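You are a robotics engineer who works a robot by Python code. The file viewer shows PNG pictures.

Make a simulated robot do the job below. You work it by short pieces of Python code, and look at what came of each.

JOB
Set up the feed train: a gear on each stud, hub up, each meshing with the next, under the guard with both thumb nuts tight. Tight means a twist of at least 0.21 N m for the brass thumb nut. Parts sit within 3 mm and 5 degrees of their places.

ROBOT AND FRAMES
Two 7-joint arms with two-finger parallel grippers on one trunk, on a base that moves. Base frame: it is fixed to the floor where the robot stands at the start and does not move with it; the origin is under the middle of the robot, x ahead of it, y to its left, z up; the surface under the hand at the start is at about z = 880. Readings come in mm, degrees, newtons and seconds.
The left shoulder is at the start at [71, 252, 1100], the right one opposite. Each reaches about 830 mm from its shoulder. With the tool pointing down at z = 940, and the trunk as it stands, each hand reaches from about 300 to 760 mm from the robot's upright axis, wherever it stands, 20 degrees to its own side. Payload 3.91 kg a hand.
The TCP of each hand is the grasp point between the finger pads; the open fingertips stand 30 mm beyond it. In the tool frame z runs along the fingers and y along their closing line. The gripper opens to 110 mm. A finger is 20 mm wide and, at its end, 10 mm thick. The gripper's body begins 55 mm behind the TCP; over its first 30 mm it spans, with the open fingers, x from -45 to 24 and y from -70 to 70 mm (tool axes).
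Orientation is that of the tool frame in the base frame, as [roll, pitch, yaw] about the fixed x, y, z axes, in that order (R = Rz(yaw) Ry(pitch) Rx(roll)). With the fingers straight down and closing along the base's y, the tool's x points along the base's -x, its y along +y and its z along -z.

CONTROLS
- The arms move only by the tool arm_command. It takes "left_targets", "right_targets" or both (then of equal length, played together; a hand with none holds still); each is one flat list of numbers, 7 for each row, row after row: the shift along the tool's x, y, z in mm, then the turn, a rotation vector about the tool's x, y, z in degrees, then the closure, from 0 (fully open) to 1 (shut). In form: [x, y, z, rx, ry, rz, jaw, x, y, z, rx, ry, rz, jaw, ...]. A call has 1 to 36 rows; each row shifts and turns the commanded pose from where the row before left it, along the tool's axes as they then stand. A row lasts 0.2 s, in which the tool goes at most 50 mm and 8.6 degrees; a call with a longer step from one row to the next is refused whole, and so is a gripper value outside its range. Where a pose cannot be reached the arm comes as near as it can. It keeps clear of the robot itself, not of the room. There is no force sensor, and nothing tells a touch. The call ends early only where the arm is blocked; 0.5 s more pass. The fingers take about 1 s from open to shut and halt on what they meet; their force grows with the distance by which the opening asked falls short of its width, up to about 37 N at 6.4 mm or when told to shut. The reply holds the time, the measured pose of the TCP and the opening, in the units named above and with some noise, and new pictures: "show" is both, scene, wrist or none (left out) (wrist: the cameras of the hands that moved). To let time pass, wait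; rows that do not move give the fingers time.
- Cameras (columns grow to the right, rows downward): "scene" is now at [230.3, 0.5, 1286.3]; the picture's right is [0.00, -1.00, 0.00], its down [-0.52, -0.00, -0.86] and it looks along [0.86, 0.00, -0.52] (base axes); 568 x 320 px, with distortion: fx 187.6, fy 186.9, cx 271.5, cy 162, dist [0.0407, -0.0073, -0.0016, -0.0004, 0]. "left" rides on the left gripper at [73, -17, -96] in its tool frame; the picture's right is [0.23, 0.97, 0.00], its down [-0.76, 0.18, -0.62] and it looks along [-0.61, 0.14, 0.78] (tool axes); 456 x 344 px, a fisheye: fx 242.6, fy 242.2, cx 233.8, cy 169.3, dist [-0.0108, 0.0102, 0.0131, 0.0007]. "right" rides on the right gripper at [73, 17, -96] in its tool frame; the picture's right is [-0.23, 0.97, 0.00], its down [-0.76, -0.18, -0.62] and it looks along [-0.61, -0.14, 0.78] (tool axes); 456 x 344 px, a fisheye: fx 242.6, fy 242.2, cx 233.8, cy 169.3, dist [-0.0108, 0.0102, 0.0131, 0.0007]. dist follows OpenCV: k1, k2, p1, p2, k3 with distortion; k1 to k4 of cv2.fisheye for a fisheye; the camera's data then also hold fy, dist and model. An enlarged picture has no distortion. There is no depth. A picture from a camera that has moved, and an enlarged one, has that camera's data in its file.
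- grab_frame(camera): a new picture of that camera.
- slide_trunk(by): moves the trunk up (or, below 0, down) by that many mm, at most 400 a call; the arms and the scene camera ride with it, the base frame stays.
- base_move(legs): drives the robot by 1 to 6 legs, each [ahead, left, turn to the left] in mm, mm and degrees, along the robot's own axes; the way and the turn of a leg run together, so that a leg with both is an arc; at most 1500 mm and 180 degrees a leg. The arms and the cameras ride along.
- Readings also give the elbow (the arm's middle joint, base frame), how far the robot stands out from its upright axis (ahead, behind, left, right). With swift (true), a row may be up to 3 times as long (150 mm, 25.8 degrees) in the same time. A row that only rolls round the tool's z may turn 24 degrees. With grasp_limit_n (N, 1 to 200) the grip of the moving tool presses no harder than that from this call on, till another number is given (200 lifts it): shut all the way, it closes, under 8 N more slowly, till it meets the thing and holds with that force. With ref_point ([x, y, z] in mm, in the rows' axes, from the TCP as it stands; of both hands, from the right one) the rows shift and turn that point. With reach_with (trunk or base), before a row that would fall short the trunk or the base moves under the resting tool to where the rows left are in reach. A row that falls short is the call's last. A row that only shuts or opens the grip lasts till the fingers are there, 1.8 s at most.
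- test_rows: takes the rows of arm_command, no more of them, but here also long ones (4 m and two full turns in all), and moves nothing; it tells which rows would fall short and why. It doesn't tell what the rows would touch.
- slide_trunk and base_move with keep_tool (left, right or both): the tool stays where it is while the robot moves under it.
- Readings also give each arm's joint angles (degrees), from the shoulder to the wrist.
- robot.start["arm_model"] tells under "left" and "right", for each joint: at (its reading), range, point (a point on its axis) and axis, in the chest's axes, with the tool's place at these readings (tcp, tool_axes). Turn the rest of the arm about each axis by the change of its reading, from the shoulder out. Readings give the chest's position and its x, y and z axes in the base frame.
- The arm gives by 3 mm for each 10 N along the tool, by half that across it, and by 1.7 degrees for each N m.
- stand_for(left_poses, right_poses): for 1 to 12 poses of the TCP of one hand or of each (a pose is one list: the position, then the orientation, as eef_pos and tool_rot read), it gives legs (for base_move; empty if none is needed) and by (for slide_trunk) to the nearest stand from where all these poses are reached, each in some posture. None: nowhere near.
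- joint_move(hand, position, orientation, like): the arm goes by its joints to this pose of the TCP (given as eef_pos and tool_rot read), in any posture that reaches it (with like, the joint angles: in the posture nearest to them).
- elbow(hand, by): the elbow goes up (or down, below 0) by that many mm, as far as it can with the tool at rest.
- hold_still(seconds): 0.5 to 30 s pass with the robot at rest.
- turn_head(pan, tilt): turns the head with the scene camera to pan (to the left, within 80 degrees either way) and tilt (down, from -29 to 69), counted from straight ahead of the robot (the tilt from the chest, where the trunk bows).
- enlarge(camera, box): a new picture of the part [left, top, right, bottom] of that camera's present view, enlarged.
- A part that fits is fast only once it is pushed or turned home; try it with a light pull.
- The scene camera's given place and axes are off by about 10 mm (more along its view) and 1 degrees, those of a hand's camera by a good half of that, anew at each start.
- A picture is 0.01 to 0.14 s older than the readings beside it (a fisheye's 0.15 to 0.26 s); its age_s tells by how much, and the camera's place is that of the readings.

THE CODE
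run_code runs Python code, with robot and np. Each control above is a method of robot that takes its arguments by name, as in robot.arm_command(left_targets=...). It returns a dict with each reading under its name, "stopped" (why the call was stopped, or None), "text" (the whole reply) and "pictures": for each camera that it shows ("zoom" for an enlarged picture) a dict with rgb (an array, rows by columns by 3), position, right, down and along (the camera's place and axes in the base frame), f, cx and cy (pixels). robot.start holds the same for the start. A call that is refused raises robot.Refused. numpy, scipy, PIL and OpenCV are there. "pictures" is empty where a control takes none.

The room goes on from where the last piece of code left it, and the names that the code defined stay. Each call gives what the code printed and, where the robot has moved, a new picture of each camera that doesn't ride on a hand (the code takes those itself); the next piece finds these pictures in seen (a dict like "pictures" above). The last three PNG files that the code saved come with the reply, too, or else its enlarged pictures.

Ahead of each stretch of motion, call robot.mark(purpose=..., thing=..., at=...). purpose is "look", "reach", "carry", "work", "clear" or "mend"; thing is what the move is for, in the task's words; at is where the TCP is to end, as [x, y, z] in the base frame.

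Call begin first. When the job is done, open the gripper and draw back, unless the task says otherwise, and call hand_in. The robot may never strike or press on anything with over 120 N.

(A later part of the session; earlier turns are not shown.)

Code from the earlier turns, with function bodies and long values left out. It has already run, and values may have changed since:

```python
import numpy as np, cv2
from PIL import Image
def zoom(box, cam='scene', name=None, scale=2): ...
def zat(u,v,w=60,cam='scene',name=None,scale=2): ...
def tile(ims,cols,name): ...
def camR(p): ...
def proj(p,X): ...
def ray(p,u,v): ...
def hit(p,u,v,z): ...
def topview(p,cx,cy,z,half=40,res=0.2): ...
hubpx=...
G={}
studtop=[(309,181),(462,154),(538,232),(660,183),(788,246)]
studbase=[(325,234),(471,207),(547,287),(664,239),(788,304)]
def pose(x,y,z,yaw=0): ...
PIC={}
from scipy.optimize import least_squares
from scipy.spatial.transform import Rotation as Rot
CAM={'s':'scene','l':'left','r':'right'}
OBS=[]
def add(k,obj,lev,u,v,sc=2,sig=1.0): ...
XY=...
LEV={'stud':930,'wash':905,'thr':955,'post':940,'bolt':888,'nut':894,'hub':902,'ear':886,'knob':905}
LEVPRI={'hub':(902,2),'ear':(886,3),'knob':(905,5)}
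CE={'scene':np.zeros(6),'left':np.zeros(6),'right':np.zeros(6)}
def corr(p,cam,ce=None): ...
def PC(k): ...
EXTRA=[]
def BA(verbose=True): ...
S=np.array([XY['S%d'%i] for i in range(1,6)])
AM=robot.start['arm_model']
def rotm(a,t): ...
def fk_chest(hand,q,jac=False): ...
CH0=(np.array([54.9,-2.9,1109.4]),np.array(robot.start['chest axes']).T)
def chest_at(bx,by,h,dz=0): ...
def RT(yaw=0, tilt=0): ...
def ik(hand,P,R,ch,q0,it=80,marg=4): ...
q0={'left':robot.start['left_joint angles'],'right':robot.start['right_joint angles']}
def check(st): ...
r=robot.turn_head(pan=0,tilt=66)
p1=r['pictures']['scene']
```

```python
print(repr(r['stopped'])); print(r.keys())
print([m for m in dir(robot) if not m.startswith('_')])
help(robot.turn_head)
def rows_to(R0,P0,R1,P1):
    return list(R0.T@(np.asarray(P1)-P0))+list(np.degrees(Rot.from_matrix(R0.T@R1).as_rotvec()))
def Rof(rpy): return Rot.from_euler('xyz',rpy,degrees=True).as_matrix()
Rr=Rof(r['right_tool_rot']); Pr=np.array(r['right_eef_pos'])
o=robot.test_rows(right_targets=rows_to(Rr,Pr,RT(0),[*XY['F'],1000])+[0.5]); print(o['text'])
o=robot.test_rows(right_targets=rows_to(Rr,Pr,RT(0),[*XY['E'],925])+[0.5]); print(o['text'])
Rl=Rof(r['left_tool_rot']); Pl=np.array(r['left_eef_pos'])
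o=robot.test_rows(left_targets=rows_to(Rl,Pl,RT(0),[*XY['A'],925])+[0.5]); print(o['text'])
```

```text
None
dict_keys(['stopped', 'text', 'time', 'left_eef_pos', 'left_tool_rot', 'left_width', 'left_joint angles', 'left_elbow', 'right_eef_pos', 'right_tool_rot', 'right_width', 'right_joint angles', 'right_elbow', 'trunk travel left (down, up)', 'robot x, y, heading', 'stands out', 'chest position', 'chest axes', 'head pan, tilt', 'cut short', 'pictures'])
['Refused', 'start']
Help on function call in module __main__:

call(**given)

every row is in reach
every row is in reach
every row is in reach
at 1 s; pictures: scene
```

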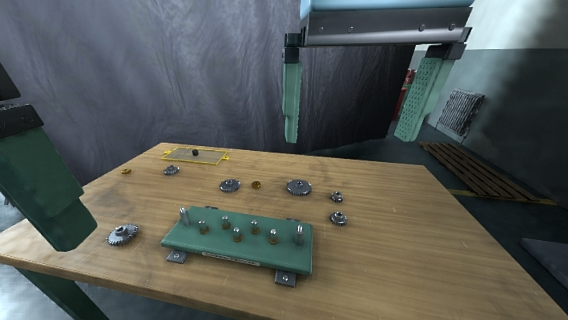

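```python
from scipy.spatial.transform import Slerp
ST={'r':r}
def cur(h):
    r=ST['r']; return np.array(r[h+'_eef_pos'],float),Rof(r[h+'_tool_rot'])
JAW={'left':0.,'right':0.}
def jw(mm): return float(np.clip(1-mm/110.,0,1))
def dense(pts,rad):
    pts=[np.asarray(p,float) for p in pts]; out=[pts[0]]
    for i in range(1,len(pts)-1):
        a,b,c=pts[i-1],pts[i],pts[i+1]
        la,lc=np.linalg.norm(b-a),np.linalg.norm(c-b)
        rd=rad[i-1] if np.ndim(rad) else rad
        d1=min(rd,la*(0.5 if i>1 else 0.7)); d2=min(rd,lc*(0.5 if i<len(pts)-2 else 0.7))
        s=b+(a-b)/la*d1; e=b+(c-b)/lc*d2
        for t in np.linspace(0,1,15): out.append((1-t)**2*s+2*t*(1-t)*b+t*t*e)
    out.append(pts[-1]); out=np.array(out)
    s=np.r_[0,np.cumsum(np.linalg.norm(np.diff(out,axis=0),axis=1))]
    return out,s
def ease(N):
    if N<=2: return np.arange(1,N+1)/N
    v=np.ones(N); v[0]=0.5; v[-1]=0.4
    if N>=6: v[0]=0.35; v[1]=0.75; v[-1]=0.25; v[-2]=0.65
    return np.cumsum(v)/v.sum()
def need(h,wps,R1,rad,v,w=7.5,rw=(0,1)):
    P0,R0=cur(h); o,s=dense([P0]+list(wps),rad)
    ang=0 if R1 is None else np.degrees(Rot.from_matrix(R0.T@R1).magnitude())
    for N in range(1,80):
        m=np.diff(np.r_[0,ease(N)]).max()
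        if m*s[-1]<=v and m*ang/(rw[1]-rw[0])<=w: return N
def mkrows(h,wps,R1=None,jaw=None,rad=40,v=42,N=None,rw=(0,1),jwin=(0,1)):
    P0,R0=cur(h); R1=R0 if R1 is None else R1
    N=N or need(h,wps,R1,rad,v,rw=rw)
    o,s=dense([P0]+list(wps),rad); rv=Rot.from_matrix(R0.T@R1).as_rotvec()
    j0=JAW[h]; j1=j0 if jaw is None else jaw
    rows=[]; Pp,Rp=P0,R0
    for t in ease(N):
        P=np.array([np.interp(t*s[-1],s,o[:,i]) for i in range(3)]) if s[-1]>1e-6 else P0
        tr=np.clip((t-rw[0])/(rw[1]-rw[0]),0,1); R=R0@Rot.from_rotvec(rv*tr).as_matrix()
        tj=np.clip((t-jwin[0])/(jwin[1]-jwin[0]),0,1)
        rows.append(rows_to(Rp,Pp,R,P)+[j0+(j1-j0)*tj]); Pp,Rp=P,R
    return rows
def brief(r):
    for h in('left','right'): print(h,r[h+'_eef_pos'],r[h+'_tool_rot'],'w',r[h+'_width'],'q',r[h+'_joint angles'])
    print('t',r['time'],'stopped',r['stopped'],{k:v for k,v in r.items() if k not in robot.start},'chest',r['chest position'])
def send(rows,test=True,**kw):
    a={h+'_targets':[float(x) for row in rw for x in row] for h,rw in rows.items()}
    if test:
        t=robot.test_rows(**a)['text']
        if 'every row is in reach' not in t: print('TEST:',t); return None
    r=robot.arm_command(**a,**kw); ST['r']=r
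    for h,rw in rows.items(): JAW[h]=rw[-1][6]
    brief(r); return r
def move(h,wps,R1=None,jaw=None,rad=40,v=42,N=None,rw=(0,1),jwin=(0,1),pre=[],post=[],**kw):
    return send({h:pre+mkrows(h,wps,R1,jaw,rad,v,N,rw,jwin)+post},**kw)
def move2(L,Rr,**kw):
    N=max(need(h,d['wps'],d.get('R1'),d.get('rad',40),d.get('v',42),rw=d.get('rw',(0,1))) for h,d in(('left',L),('right',Rr)))
    return send({'left':mkrows('left',N=N,**L),'right':mkrows('right',N=N,**Rr)},**kw)
robot.mark(purpose='reach',thing='16-tooth gear (right hand) and 28-tooth gear (left hand)',at=[*XY['E'],970])
r=move2(dict(wps=[[*XY['A'],1040],[*XY['A'],970]],R1=RT(0),jaw=jw(56),rad=60),dict(wps=[[*XY['E'],1040],[*XY['E'],970]],R1=RT(0),jaw=jw(56),rad=60))
def grab(cam):
    o=robot.grab_frame(camera=cam); return o['pictures'][cam]
pl=grab('left'); pr=grab('right')
tile([cv2.resize(pl['rgb'],None,fx=2,fy=2),cv2.resize(pr['rgb'],None,fx=2,fy=2)],2,'a.png')
```

```text
left [556.0, 367.4, 970.7] [180.0, 0.1, 179.9] w 55.7 q [127.0, 55.3, -90.8, 88.2, 94.0, -95.3, 32.9]
right [681.1, -210.8, 969.6] [180.0, -0.1, -179.9] w 56.3 q [127.4, 17.6, -96.7, 44.7, -81.7, 92.4, -153.3]
t 4.2 stopped None {"left joints allow a turn about the tool's z of": [200.0, -140.0], "right joints allow a turn about the tool's z of": [330.0, -20.0]} chest [52.6, 1.1, 1112.5]
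at 4 s; pictures: scene, a.png
```

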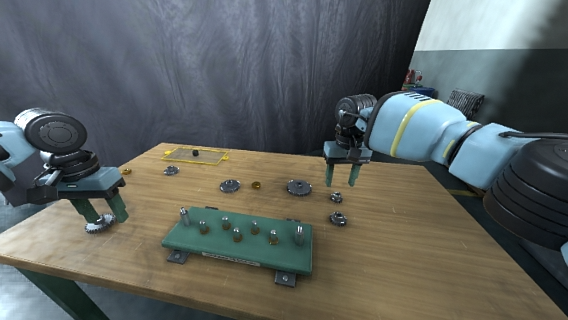

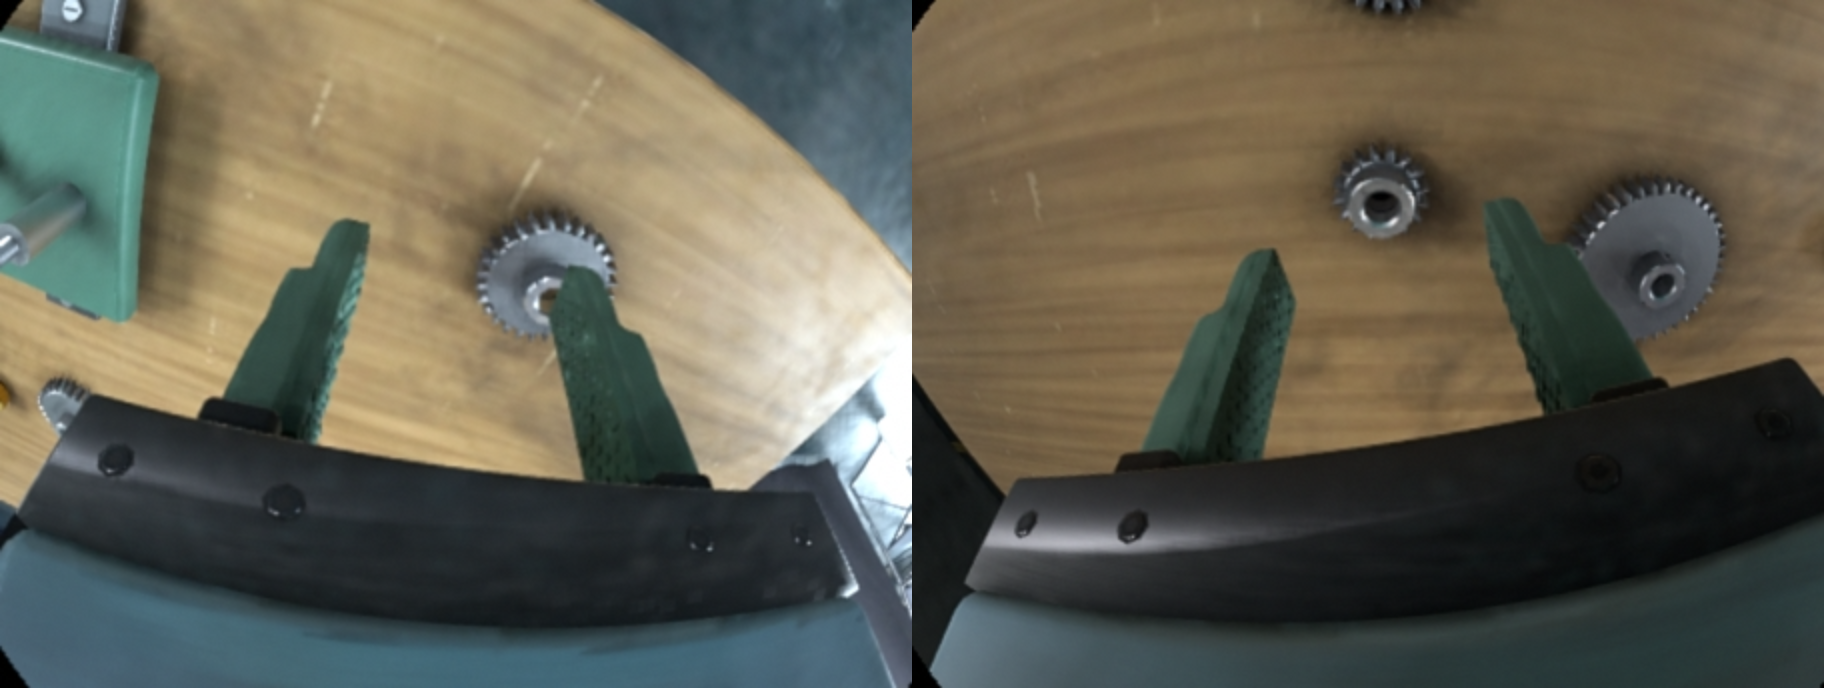

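```python
RD={}
def shot(key,u,v,w,name=None,scale=2):
    cam=CAM[key[0]]
    z=zat(u,v,w,cam,name,scale); PIC[key]=z; RD[key]=ST['r']; return z
def shotP(key,P,w,name=None,scale=2):
    cam=CAM[key[0]]; p=corr(grab(cam),cam); u,v=proj(p,P)
    W,H=(568,320) if cam=='scene' else (456,344); h=w*H/W
    u=np.clip(u,w/2,W-w/2); v=np.clip(v,h/2,H-h/2)
    return shot(key,u,v,w,name,scale)
shot('s1_A',102,222,70,'a.png'); shot('l1_A',273,138,90,'b.png'); shot('r1_E',235,97,76,'c.png')
for k in ['s1_A','l1_A','r1_E']: print({a:b for a,b in PIC[k].items() if a!='rgb'},PIC[k]['rgb'].shape)
```

```text
{'position': array([ 229.7,    0.5, 1288.5]), 'right': array([ 0., -1.,  0.]), 'down': array([-0.5, -0. , -0.9]), 'along': array([ 0.9,  0. , -0.5]), 'f': 1532.3, 'cx': 1625.6, 'cy': -321.2, 'age_s': 0.029} (319, 568, 3)
{'position': array([ 482. ,  351. , 1067.2]), 'right': array([-0.2,  1. ,  0. ]), 'down': array([0.8, 0.2, 0.6]), 'along': array([ 0.6,  0.1, -0.8]), 'f': 1150.0, 'cx': 27.9, 'cy': 387.4, 'age_s': 0.178} (456, 456, 3)
{'position': array([ 610. , -195.8, 1064.1]), 'right': array([ 0.2,  1. , -0. ]), 'down': array([ 0.8, -0.2,  0.6]), 'along': array([ 0.6, -0.1, -0.8]), 'f': 1355.0, 'cx': 220.6, 'cy': 654.7, 'age_s': 0.212} (456, 456, 3)
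at 4 s; pictures: a.png, b.png, c.png
```

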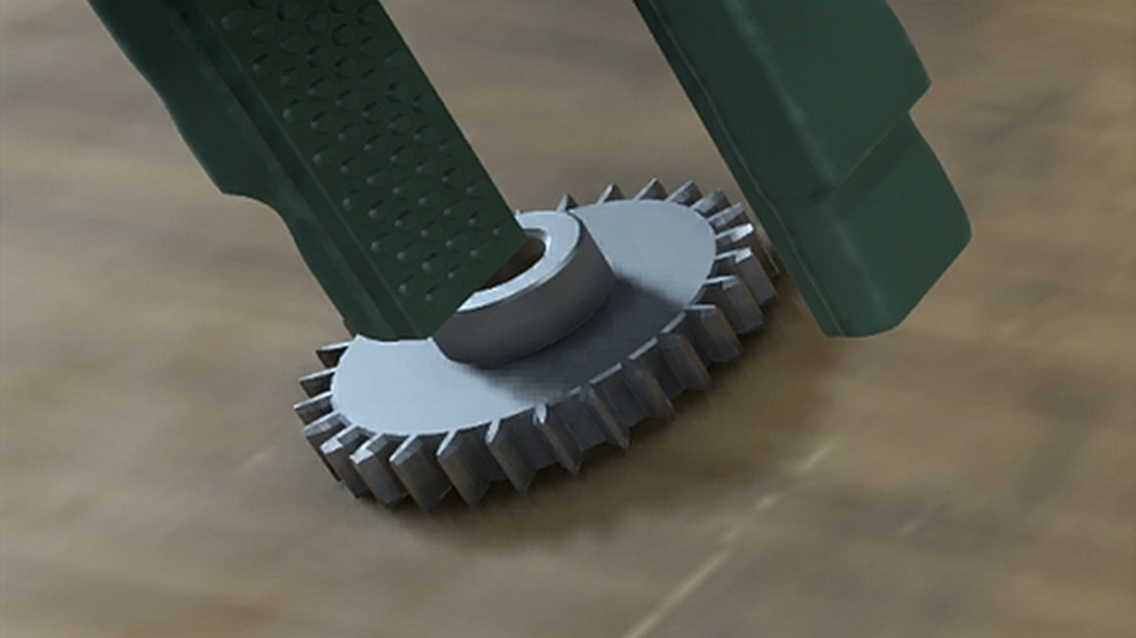

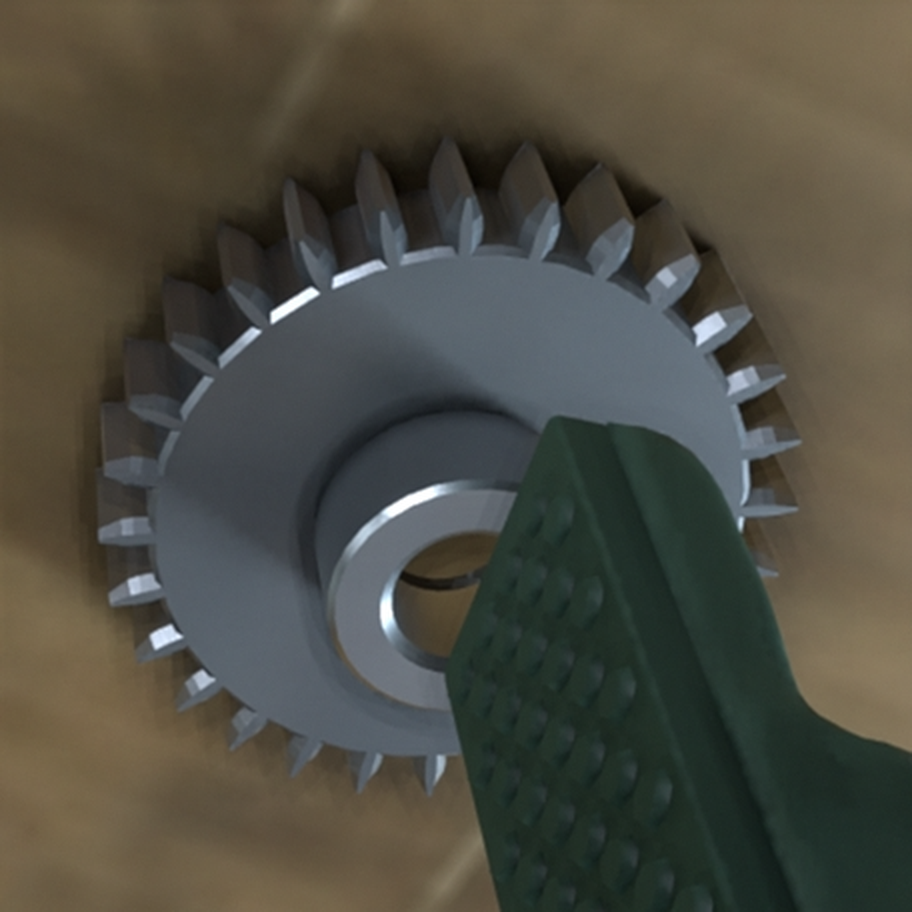

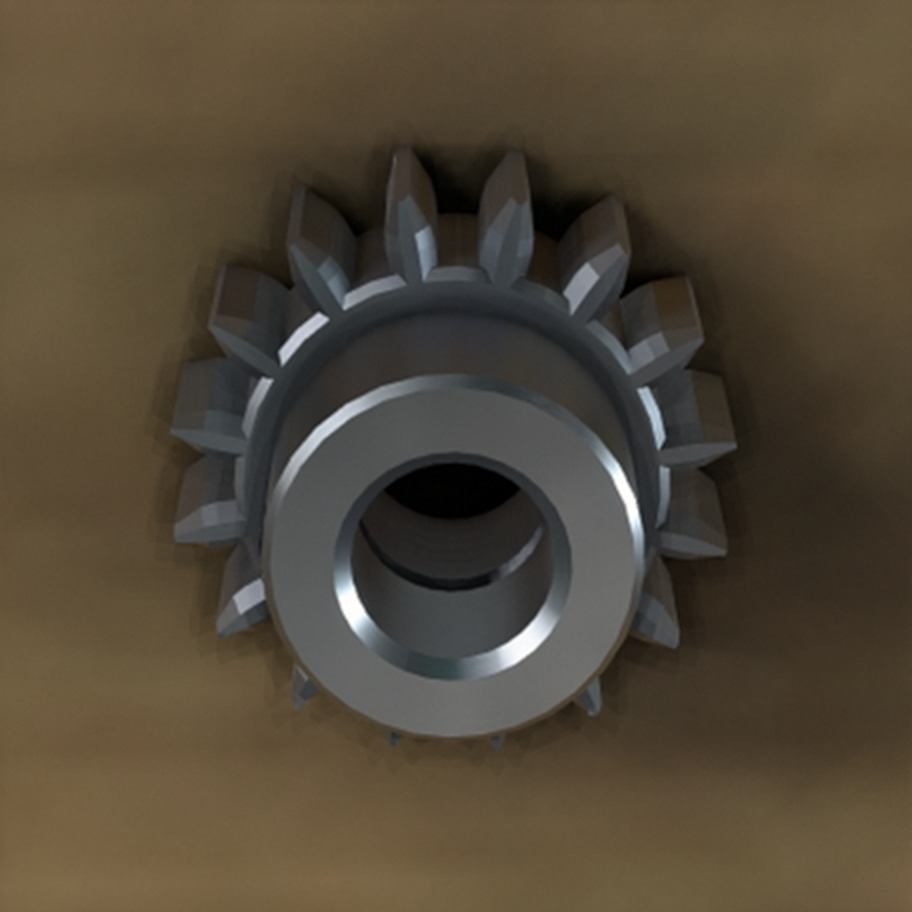

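```python
from scipy.ndimage import map_coordinates, gaussian_filter, gaussian_filter1d
from PIL import ImageDraw
def samp(p,X,blur=0.6):
    uv=proj(p,X); im=p['rgb'].astype(float)
    out=np.stack([map_coordinates(gaussian_filter(im[...,c],blur),[uv[...,1],uv[...,0]],order=1,mode='constant',cval=np.nan) for c in range(3)],-1)
    return out
def fitc(p,x,y,z,r,win=1.0,arc=(0,360),n=120,fixr=False,tol=0.15,iters=2,rtol=None):
    r_in=r
    for it in range(iters):
        a=np.radians(np.linspace(arc[0],arc[1],n,endpoint=False)); d=np.arange(-win,win+1e-6,0.025)
        X=np.dstack([x+(r+d)[None]*np.cos(a)[:,None],y+(r+d)[None]*np.sin(a)[:,None],np.full((n,len(d)),z)])
        I=samp(p,X); I=np.log(I+20); g=np.linalg.norm(gaussian_filter1d(I,2,axis=1,order=1),axis=2); g=np.nan_to_num(g)
        C=[];
        for i in range(n):
            gi=g[i]; pk=[j for j in range(1,len(d)-1) if gi[j]>=gi[j-1] and gi[j]>gi[j+1] and gi[j]>0.002]
            pk=sorted(pk,key=lambda j:-gi[j])[:3]
            for j in pk: C.append([X[i,j,0],X[i,j,1],min(gi[j],0.02)**0.5,i])
        C=np.array(C); rng=np.random.default_rng(0); best=(-1,None)
        for _ in range(1500):
            t=C[rng.choice(len(C),3,replace=False),:2]; A=np.c_[2*t,np.ones(3)]
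            if abs(np.linalg.det(A))<0.1*r*r: continue
            s=np.linalg.solve(A,((t)**2).sum(1)); c=s[:2]; rr=np.sqrt(max(s[2]+c@c,0))
            if abs(rr-r_in)>(rtol or win) or np.hypot(c[0]-x,c[1]-y)>win*1.2: continue
            e=np.abs(np.hypot(C[:,0]-c[0],C[:,1]-c[1])-rr); sc=(C[:,2]*np.exp(-(e/tol)**2)).sum()
            if sc>best[0]: best=(sc,c,rr)
        _,c,rr=best
        for _ in range(3):
            e=np.abs(np.hypot(C[:,0]-c[0],C[:,1]-c[1])-rr); m=e<tol*1.3
            s=least_squares(lambda v:C[m,2]*(np.hypot(C[m,0]-v[0],C[m,1]-v[1])-(r_in if fixr else v[2])),[c[0],c[1],rr]).x; c=s[:2]; rr=r_in if fixr else s[2]
        x,y,r=c[0],c[1],rr; win=min(win,0.5)
    return dict(x=x,y=y,z=z,r=r,pts=C[m,:2],frac=len(set(C[m,3]))/n)
def tv(p,cx,cy,z,half,px=450,fits=[],circ=[],grid=None,lines=[]):
    res=2*half/px; im=Image.fromarray(topview(p,cx,cy,z,half,res)); d=ImageDraw.Draw(im); n=im.width
    def px_(x,y): return ((cy-y)/res+n/2-0.5,(cx-x)/res+n/2-0.5)
    def to(x,y,zz):
        if zz==z: return px_(x,y)
        c=p['position']; t=(z-c[2])/(zz-c[2]); return px_(c[0]+(x-c[0])*t,c[1]+(y-c[1])*t)
    for f in fits:
        for q in f['pts']:
            u,v=to(q[0],q[1],f['z']); d.point((u,v),fill=(255,0,0)); d.point((u+1,v),fill=(255,0,0))
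        u,v=to(f['x'],f['y'],f['z']); d.line((u-4,v,u+4,v),fill=(0,255,0)); d.line((u,v-4,u,v+4),fill=(0,255,0))
    for (x,y,zz,r) in circ:
        for a in np.radians(np.arange(0,360,4)): d.point(to(x+r*np.cos(a),y+r*np.sin(a),zz),fill=(0,255,255))
    for a,b,col in lines: d.line(to(*a)+to(*b),fill=col)
    if grid:
        for x in np.arange(np.ceil((cx-half)/grid)*grid,cx+half,grid):
            u,v=px_(x,cy+half); d.line((0,v,6,v),fill=(255,255,0)); d.text((8,v-5),'%g'%x,fill=(255,255,0))
        for y in np.arange(np.ceil((cy-half)/grid)*grid,cy+half,grid):
            u,v=px_(cx+half,y); d.line((u,0,u,6),fill=(255,255,0)); d.text((u-8,8),'%g'%y,fill=(255,255,0))
    return np.array(im)
np.set_printoptions(suppress=True,precision=2,linewidth=170)
def pf(f): return 'x %.2f y %.2f r %.2f frac %.2f'%(f['x'],f['y'],f['r'],f['frac'])
zh=LEV['hub']
pE=PC('r1_E'); e0=hit(pE,453/2,565/2,zh); print(e0)
fE1=fitc(pE,*e0,7.2,win=0.6); fE2=fitc(pE,*e0,11.4,win=0.6); print(pf(fE1),pf(fE2))
pA=PC('l1_A'); a0=hit(pA,465/2,598/2,zh); print(a0)
fA1=fitc(pA,*a0,7.2,win=1.0,rtol=0.4); print(pf(fA1))
a1=hit(pA,452/2,505/2,zh-12); fA2=fitc(pA,*a1,25.0,win=1.5); print(pf(fA2))
tile([tv(pE,e0[0],e0[1],zh,25,700,[fE1,fE2],grid=5),tv(pA,a0[0],a0[1],zh-12,35,700,[fA1,fA2],grid=5)],2,'a.png')
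```

```text
[ 680.13 -211.86  902.53]
x 680.36 y -212.00 r 7.41 frac 0.99 x 680.37 y -212.00 r 11.31 frac 1.00
[579.34 415.32 902.53]
x 579.94 y 415.37 r 7.28 frac 0.70
Traceback (most recent call last):
  File "code14", line 59, in <module>
    a1=hit(pA,452/2,505/2,zh-12); fA2=fitc(pA,*a1,25.0,win=1.5); print(pf(fA2))
                                      ~~~~^^^^^^^^^^^^^^^^^^^^^
  File "code14", line 27, in fitc
    _,c,rr=best
    ^^^^^^
ValueError: not enough values to unpack (expected 3, got 2)
at 4 s; pictures: none, as the robot has not moved
```

```python
a1=hit(pA,452/2,505/2,zh-12); print(a1)
tile([tv(pE,e0[0],e0[1],zh,25,700,[fE1,fE2],grid=5),tv(pA,a0[0],a0[1],zh-12,35,700,[fA1],grid=5)],2,'a.png')
shot('r1_f',235,125,170,'b.png'); shot('l1_f',235,135,170,'c.png')
```

```text
[577.35 415.3  890.53]
at 4 s; pictures: a.png, b.png, c.png
```

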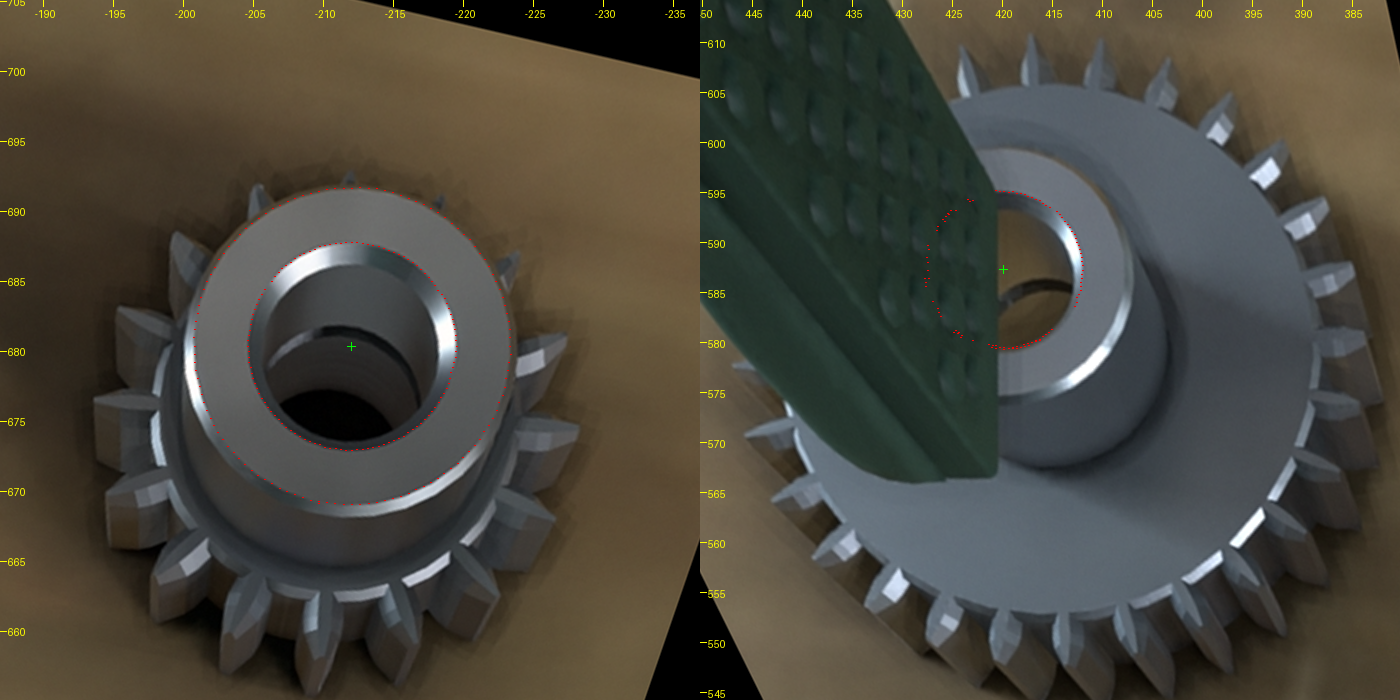

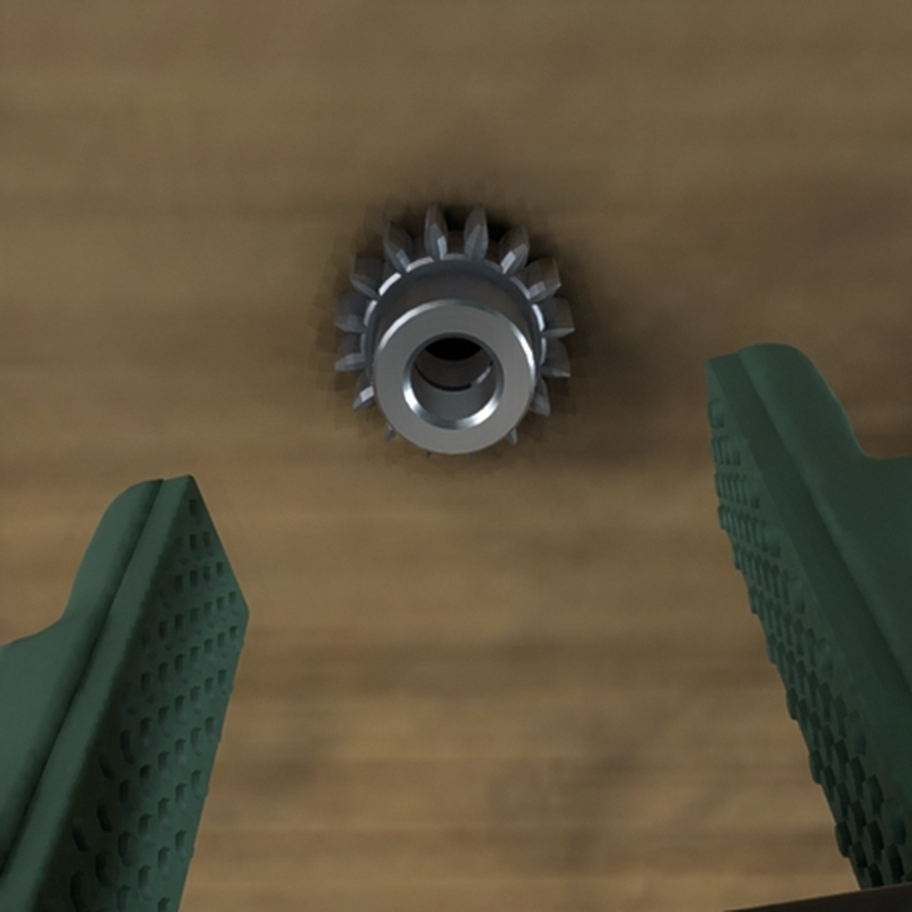

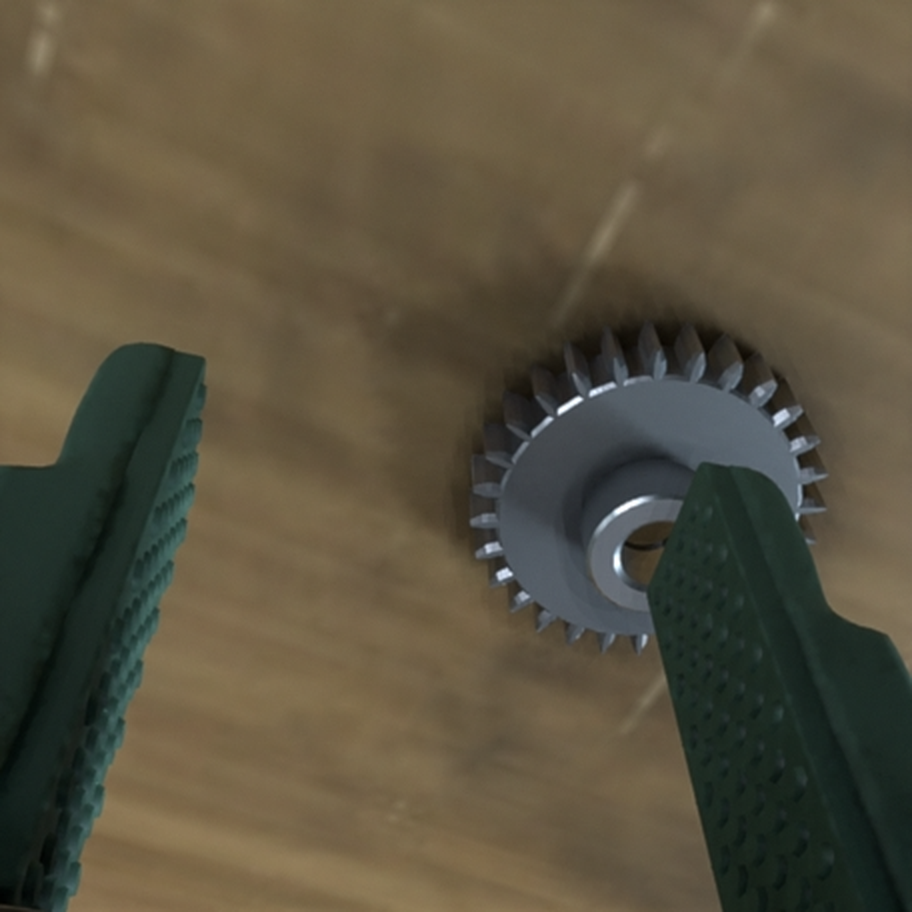

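```python
def toolpose(key):
    h=CAM[key[0]]; r=RD[key]; return np.array(r[h+'_eef_pos'],float),Rof(r[h+'_tool_rot'])
def intool(key,ce=None,raw=False):
    P,R=toolpose(key); p=PIC[key] if raw else corr(PIC[key],CAM[key[0]],ce); q=dict(p)
    q['position']=R.T@(p['position']-P)
    for k in('right','down','along'): q[k]=R.T@p[k]
    return q
for k,pts in {'r1_f':[(190,477),(249,612),(707,361),(718,505)],'l1_f':[(205,358),(193,505),(700,463),(647,591)]}.items():
    for raw in (True,False):
        q=intool(k,raw=raw); print(k,q['position'],[hit(q,u/2,v/2,30)[:2] for u,v in pts])
shotP('r1_fa',cur('right')[0]+[0,-28,-24],60,'a.png');shotP('r1_fb',cur('right')[0]+[0,28,-24],60,'b.png')
shotP('s1_rf',cur('right')[0]+[0,0,-24],60,'c.png');
```

```text
r1_f [ 71.24  15.12 -94.38] [array([ 14.45, -29.91]), array([ -5.66, -29.51]), array([14.91, 31.58]), array([-3.66, 31.22])]
r1_f [ 67.16  14.78 -93.37] [array([ 11.63, -30.54]), array([ -8.24, -30.18]), array([11.98, 30.38]), array([-6.34, 29.95])]
l1_f [ 73.8  -16.53 -96.63] [array([ 10.45, -30.57]), array([ -9.82, -30.04]), array([10.37, 30.16]), array([-9.58, 30.21])]
l1_f [ 76.75 -14.21 -96.45] [array([ 14.3 , -26.53]), array([ -5.8 , -25.92]), array([14.09, 34.15]), array([-5.79, 34.24])]
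at 4 s; pictures: a.png, b.png, c.png
```

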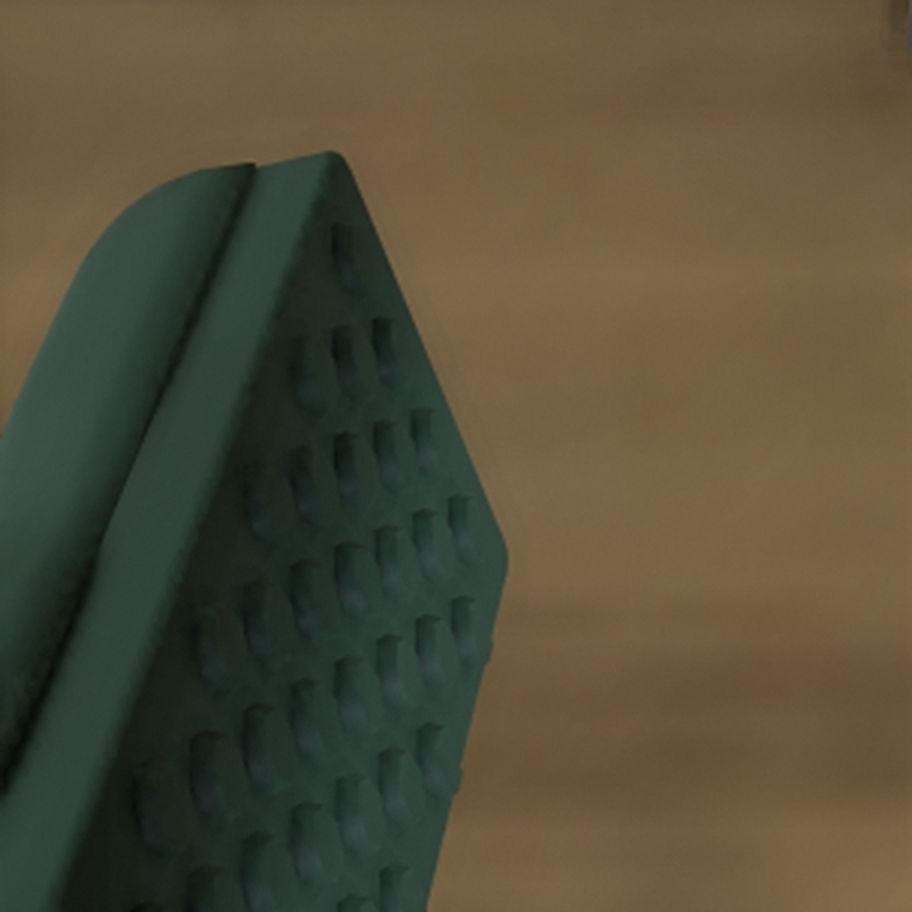

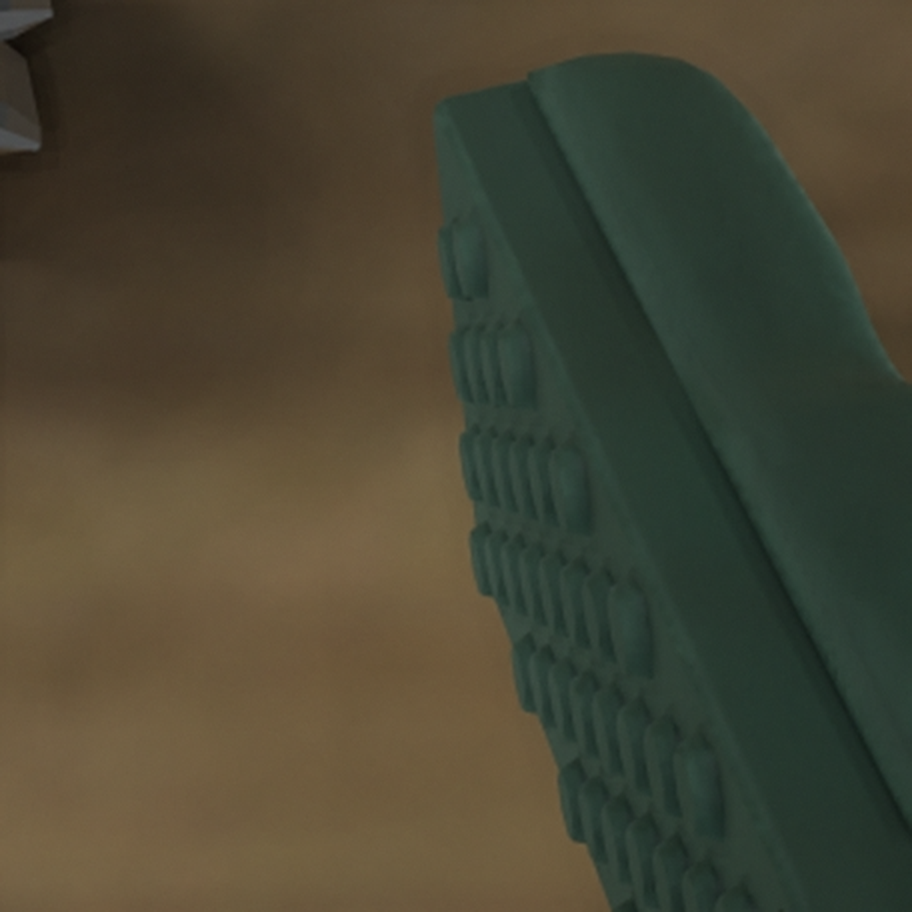

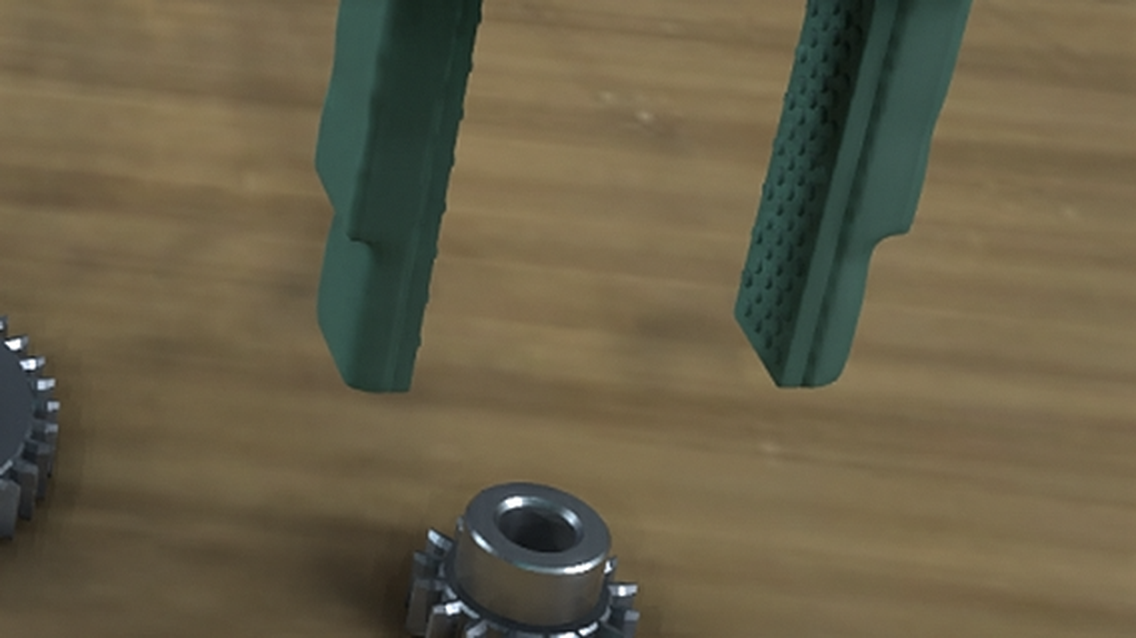

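```python
np.set_printoptions(suppress=True,precision=4,linewidth=170)
for i in range(3):
    for c in('left','right','scene'):
        o=robot.grab_frame(camera=c); p=o['pictures'][c]; print(c,p['position'],p['right'],p['down'],p['along'],list(o.keys()) if i==0 else '')
for k in ['l0_plate','r0_plate']: p=PIC[k]; print(k,p['position'],p['right'],p['down'],p['along'])
o=robot.test_rows(left_targets=[0,0,1,0,0,0,0.5]); print(o)
print(ST['r']['text'])
np.set_printoptions(suppress=True,precision=2,linewidth=170)
```

```text
left [ 482.   351.  1067.2] [-0.2252  0.9743  0.0006] [0.761  0.1755 0.6246] [ 0.6085  0.141  -0.7809] ['stopped', 'text', 'taken', 'pictures']
right [ 610.  -195.8 1064.1] [ 0.2252  0.9743 -0.0009] [ 0.7626 -0.1757  0.6226] [ 0.6064 -0.1409 -0.7826] ['stopped', 'text', 'taken', 'pictures']
scene [ 229.7    0.5 1288.5] [ 0.0049 -1.      0.    ] [-0.5179 -0.0025 -0.8554] [ 0.8554  0.0042 -0.5179] ['stopped', 'text', 'taken', 'pictures']
left [ 482.   351.  1067.2] [-0.2252  0.9743  0.0006] [0.761  0.1755 0.6246] [ 0.6085  0.141  -0.7809] 
right [ 610.  -195.8 1064.1] [ 0.2252  0.9743 -0.0009] [ 0.7626 -0.1757  0.6226] [ 0.6064 -0.1409 -0.7826] 
scene [ 229.7    0.5 1288.5] [ 0.0049 -1.      0.    ] [-0.5179 -0.0025 -0.8554] [ 0.8554  0.0042 -0.5179] 
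left [ 482.   351.  1067.2] [-0.2252  0.9743  0.0006] [0.761  0.1755 0.6246] [ 0.6085  0.141  -0.7809] 
right [ 610.  -195.8 1064.1] [ 0.2252  0.9743 -0.0009] [ 0.7626 -0.1757  0.6226] [ 0.6064 -0.1409 -0.7826] 
scene [ 229.7    0.5 1288.5] [ 0.0049 -1.      0.    ] [-0.5179 -0.0025 -0.8554] [ 0.8554  0.0042 -0.5179] 
l0_plate [ 246.7  161.4 1295.7] [-0.2289  0.9734 -0.0017] [0.7611 0.1801 0.6232] [ 0.607   0.1415 -0.7821]
r0_plate [ 350.4  -75.  1322. ] [0.227  0.9739 0.0027] [ 0.7612 -0.1792  0.6233] [ 0.6075 -0.1393 -0.782 ]
{'stopped': None, 'text': 'every row is in reach', 'every row is in reach': '', 'pictures': {}}
time: 4.2
left_eef_pos: [556.0, 367.4, 970.7]
left_tool_rot: [180.0, 0.1, 179.9]
left_width: 55.7
left_joint angles: [127.0, 55.3, -90.8, 88.2, 94.0, -95.3, 32.9]
left_elbow: [284.8, 507.9, 1128.5]
right_eef_pos: [681.1, -210.8, 969.6]
right_tool_rot: [180.0, -0.1, -179.9]
right_width: 56.3
right_joint angles: [127.4, 17.6, -96.7, 44.7, -81.7, 92.4, -153.3]
right_elbow: [393.7, -323.6, 1143.5]
left joints allow a turn about the tool's z of: [200.0, -140.0]
right joints allow a turn about the tool's z of: [330.0, -20.0]
trunk travel left (down, up): [-364.0, 150.0]
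robot x, y, heading: [-0.6, 2.3, -0.2]
stands out: [731.0, 302.0, 575.0, 393.0]
chest position: [52.6, 1.1, 1112.5]
chest axes: [[0.8694, 0.0, -0.4941], [0.0, 1.0, -0.0001], [0.4941, 0.0001, 0.8694]]
head pan, tilt: [0.3, 31.2]
at 4 s; pictures: scene
```

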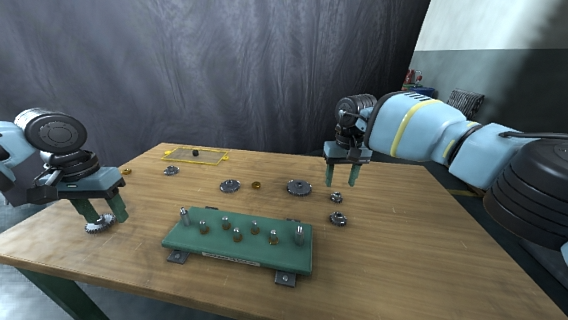

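```python
def mount(h):
    s=1 if h=='left' else -1
    t=np.array([73,-17*s,-96.]); a=np.array([-0.6075,0.1405*s,0.7818]); a/=np.linalg.norm(a)
    rt=np.array([a[1],-a[0],0]); rt/=np.linalg.norm(rt); d=np.cross(a,rt)
    return t,np.array([rt,d,a])
MNT={h:mount(h) for h in('left','right')}; print(MNT)
def tool_from_cam(p,h):
    t,M=MNT[h]; R=camR(p); U,_,Vt=np.linalg.svd(R); R=U@Vt
    RT_=R.T@M; return p['position']-RT_@t,RT_
TP={}
def refresh():
    for h in('left','right'): TP[h]=tool_from_cam(robot.grab_frame(camera=h)['pictures'][h],h)
refresh()
def cur(h): return TP[h][0].copy(),TP[h][1].copy()
def toolpose(key): return tool_from_cam(PIC[key],CAM[key[0]])
def yawof(R): return np.degrees(np.arctan2(-R[0,1],R[1,1]))
for h in TP: print(h,TP[h][0],Rot.from_matrix(TP[h][1]).as_euler('xyz',degrees=True))
print(toolpose('l0_plate')[0],toolpose('r0_plate')[0])
TPS={}
def shot(key,u,v,w,name=None,scale=2):
    cam=CAM[key[0]]
    z=zat(u,v,w,cam,name,scale); PIC[key]=z; RD[key]=ST['r']; TPS[key]=dict(TP); return z
shotP('s1_rf',cur('right')[0]+[0,0,-24],60)
shotP('s1_lf',cur('left')[0]+[0,0,-24],70)
shotP('s1_p1',[550,170,930],75);shotP('s1_p2',[535,70,925],75);shotP('s1_p3',[510,-40,930],75)
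shotP('l1_PL',[*XY['PL'],950],60); shotP('l1_bL',[*XY['bL'],890],60); shotP('l1_B',[*XY['B'],900],60)
shotP('r1_D',[*XY['D'],900],76)
tile([PIC[k]['rgb'] for k in['s1_rf','s1_lf','s1_p1','s1_p2','s1_p3']],3,'a.png')
tile([PIC[k]['rgb'] for k in['l1_PL','l1_bL','l1_B','r1_D']],4,'b.png')
```

```text
{'left': (array([ 73., -17., -96.]), array([[ 0.23,  0.97,  0.  ],
       [-0.76,  0.18, -0.62],
       [-0.61,  0.14,  0.78]])), 'right': (array([ 73.,  17., -96.]), array([[-0.23,  0.97,  0.  ],
       [-0.76, -0.18, -0.62],
       [-0.61, -0.14,  0.78]]))}
left [555.12 368.07 971.3 ] [179.95   0.07 179.99]
right [ 682.87 -212.85  968.01] [-179.97   -0.08 -179.99]
[ 319.63  178.51 1199.67] [ 423.4   -91.86 1225.98]
at 4 s; pictures: a.png, b.png
```

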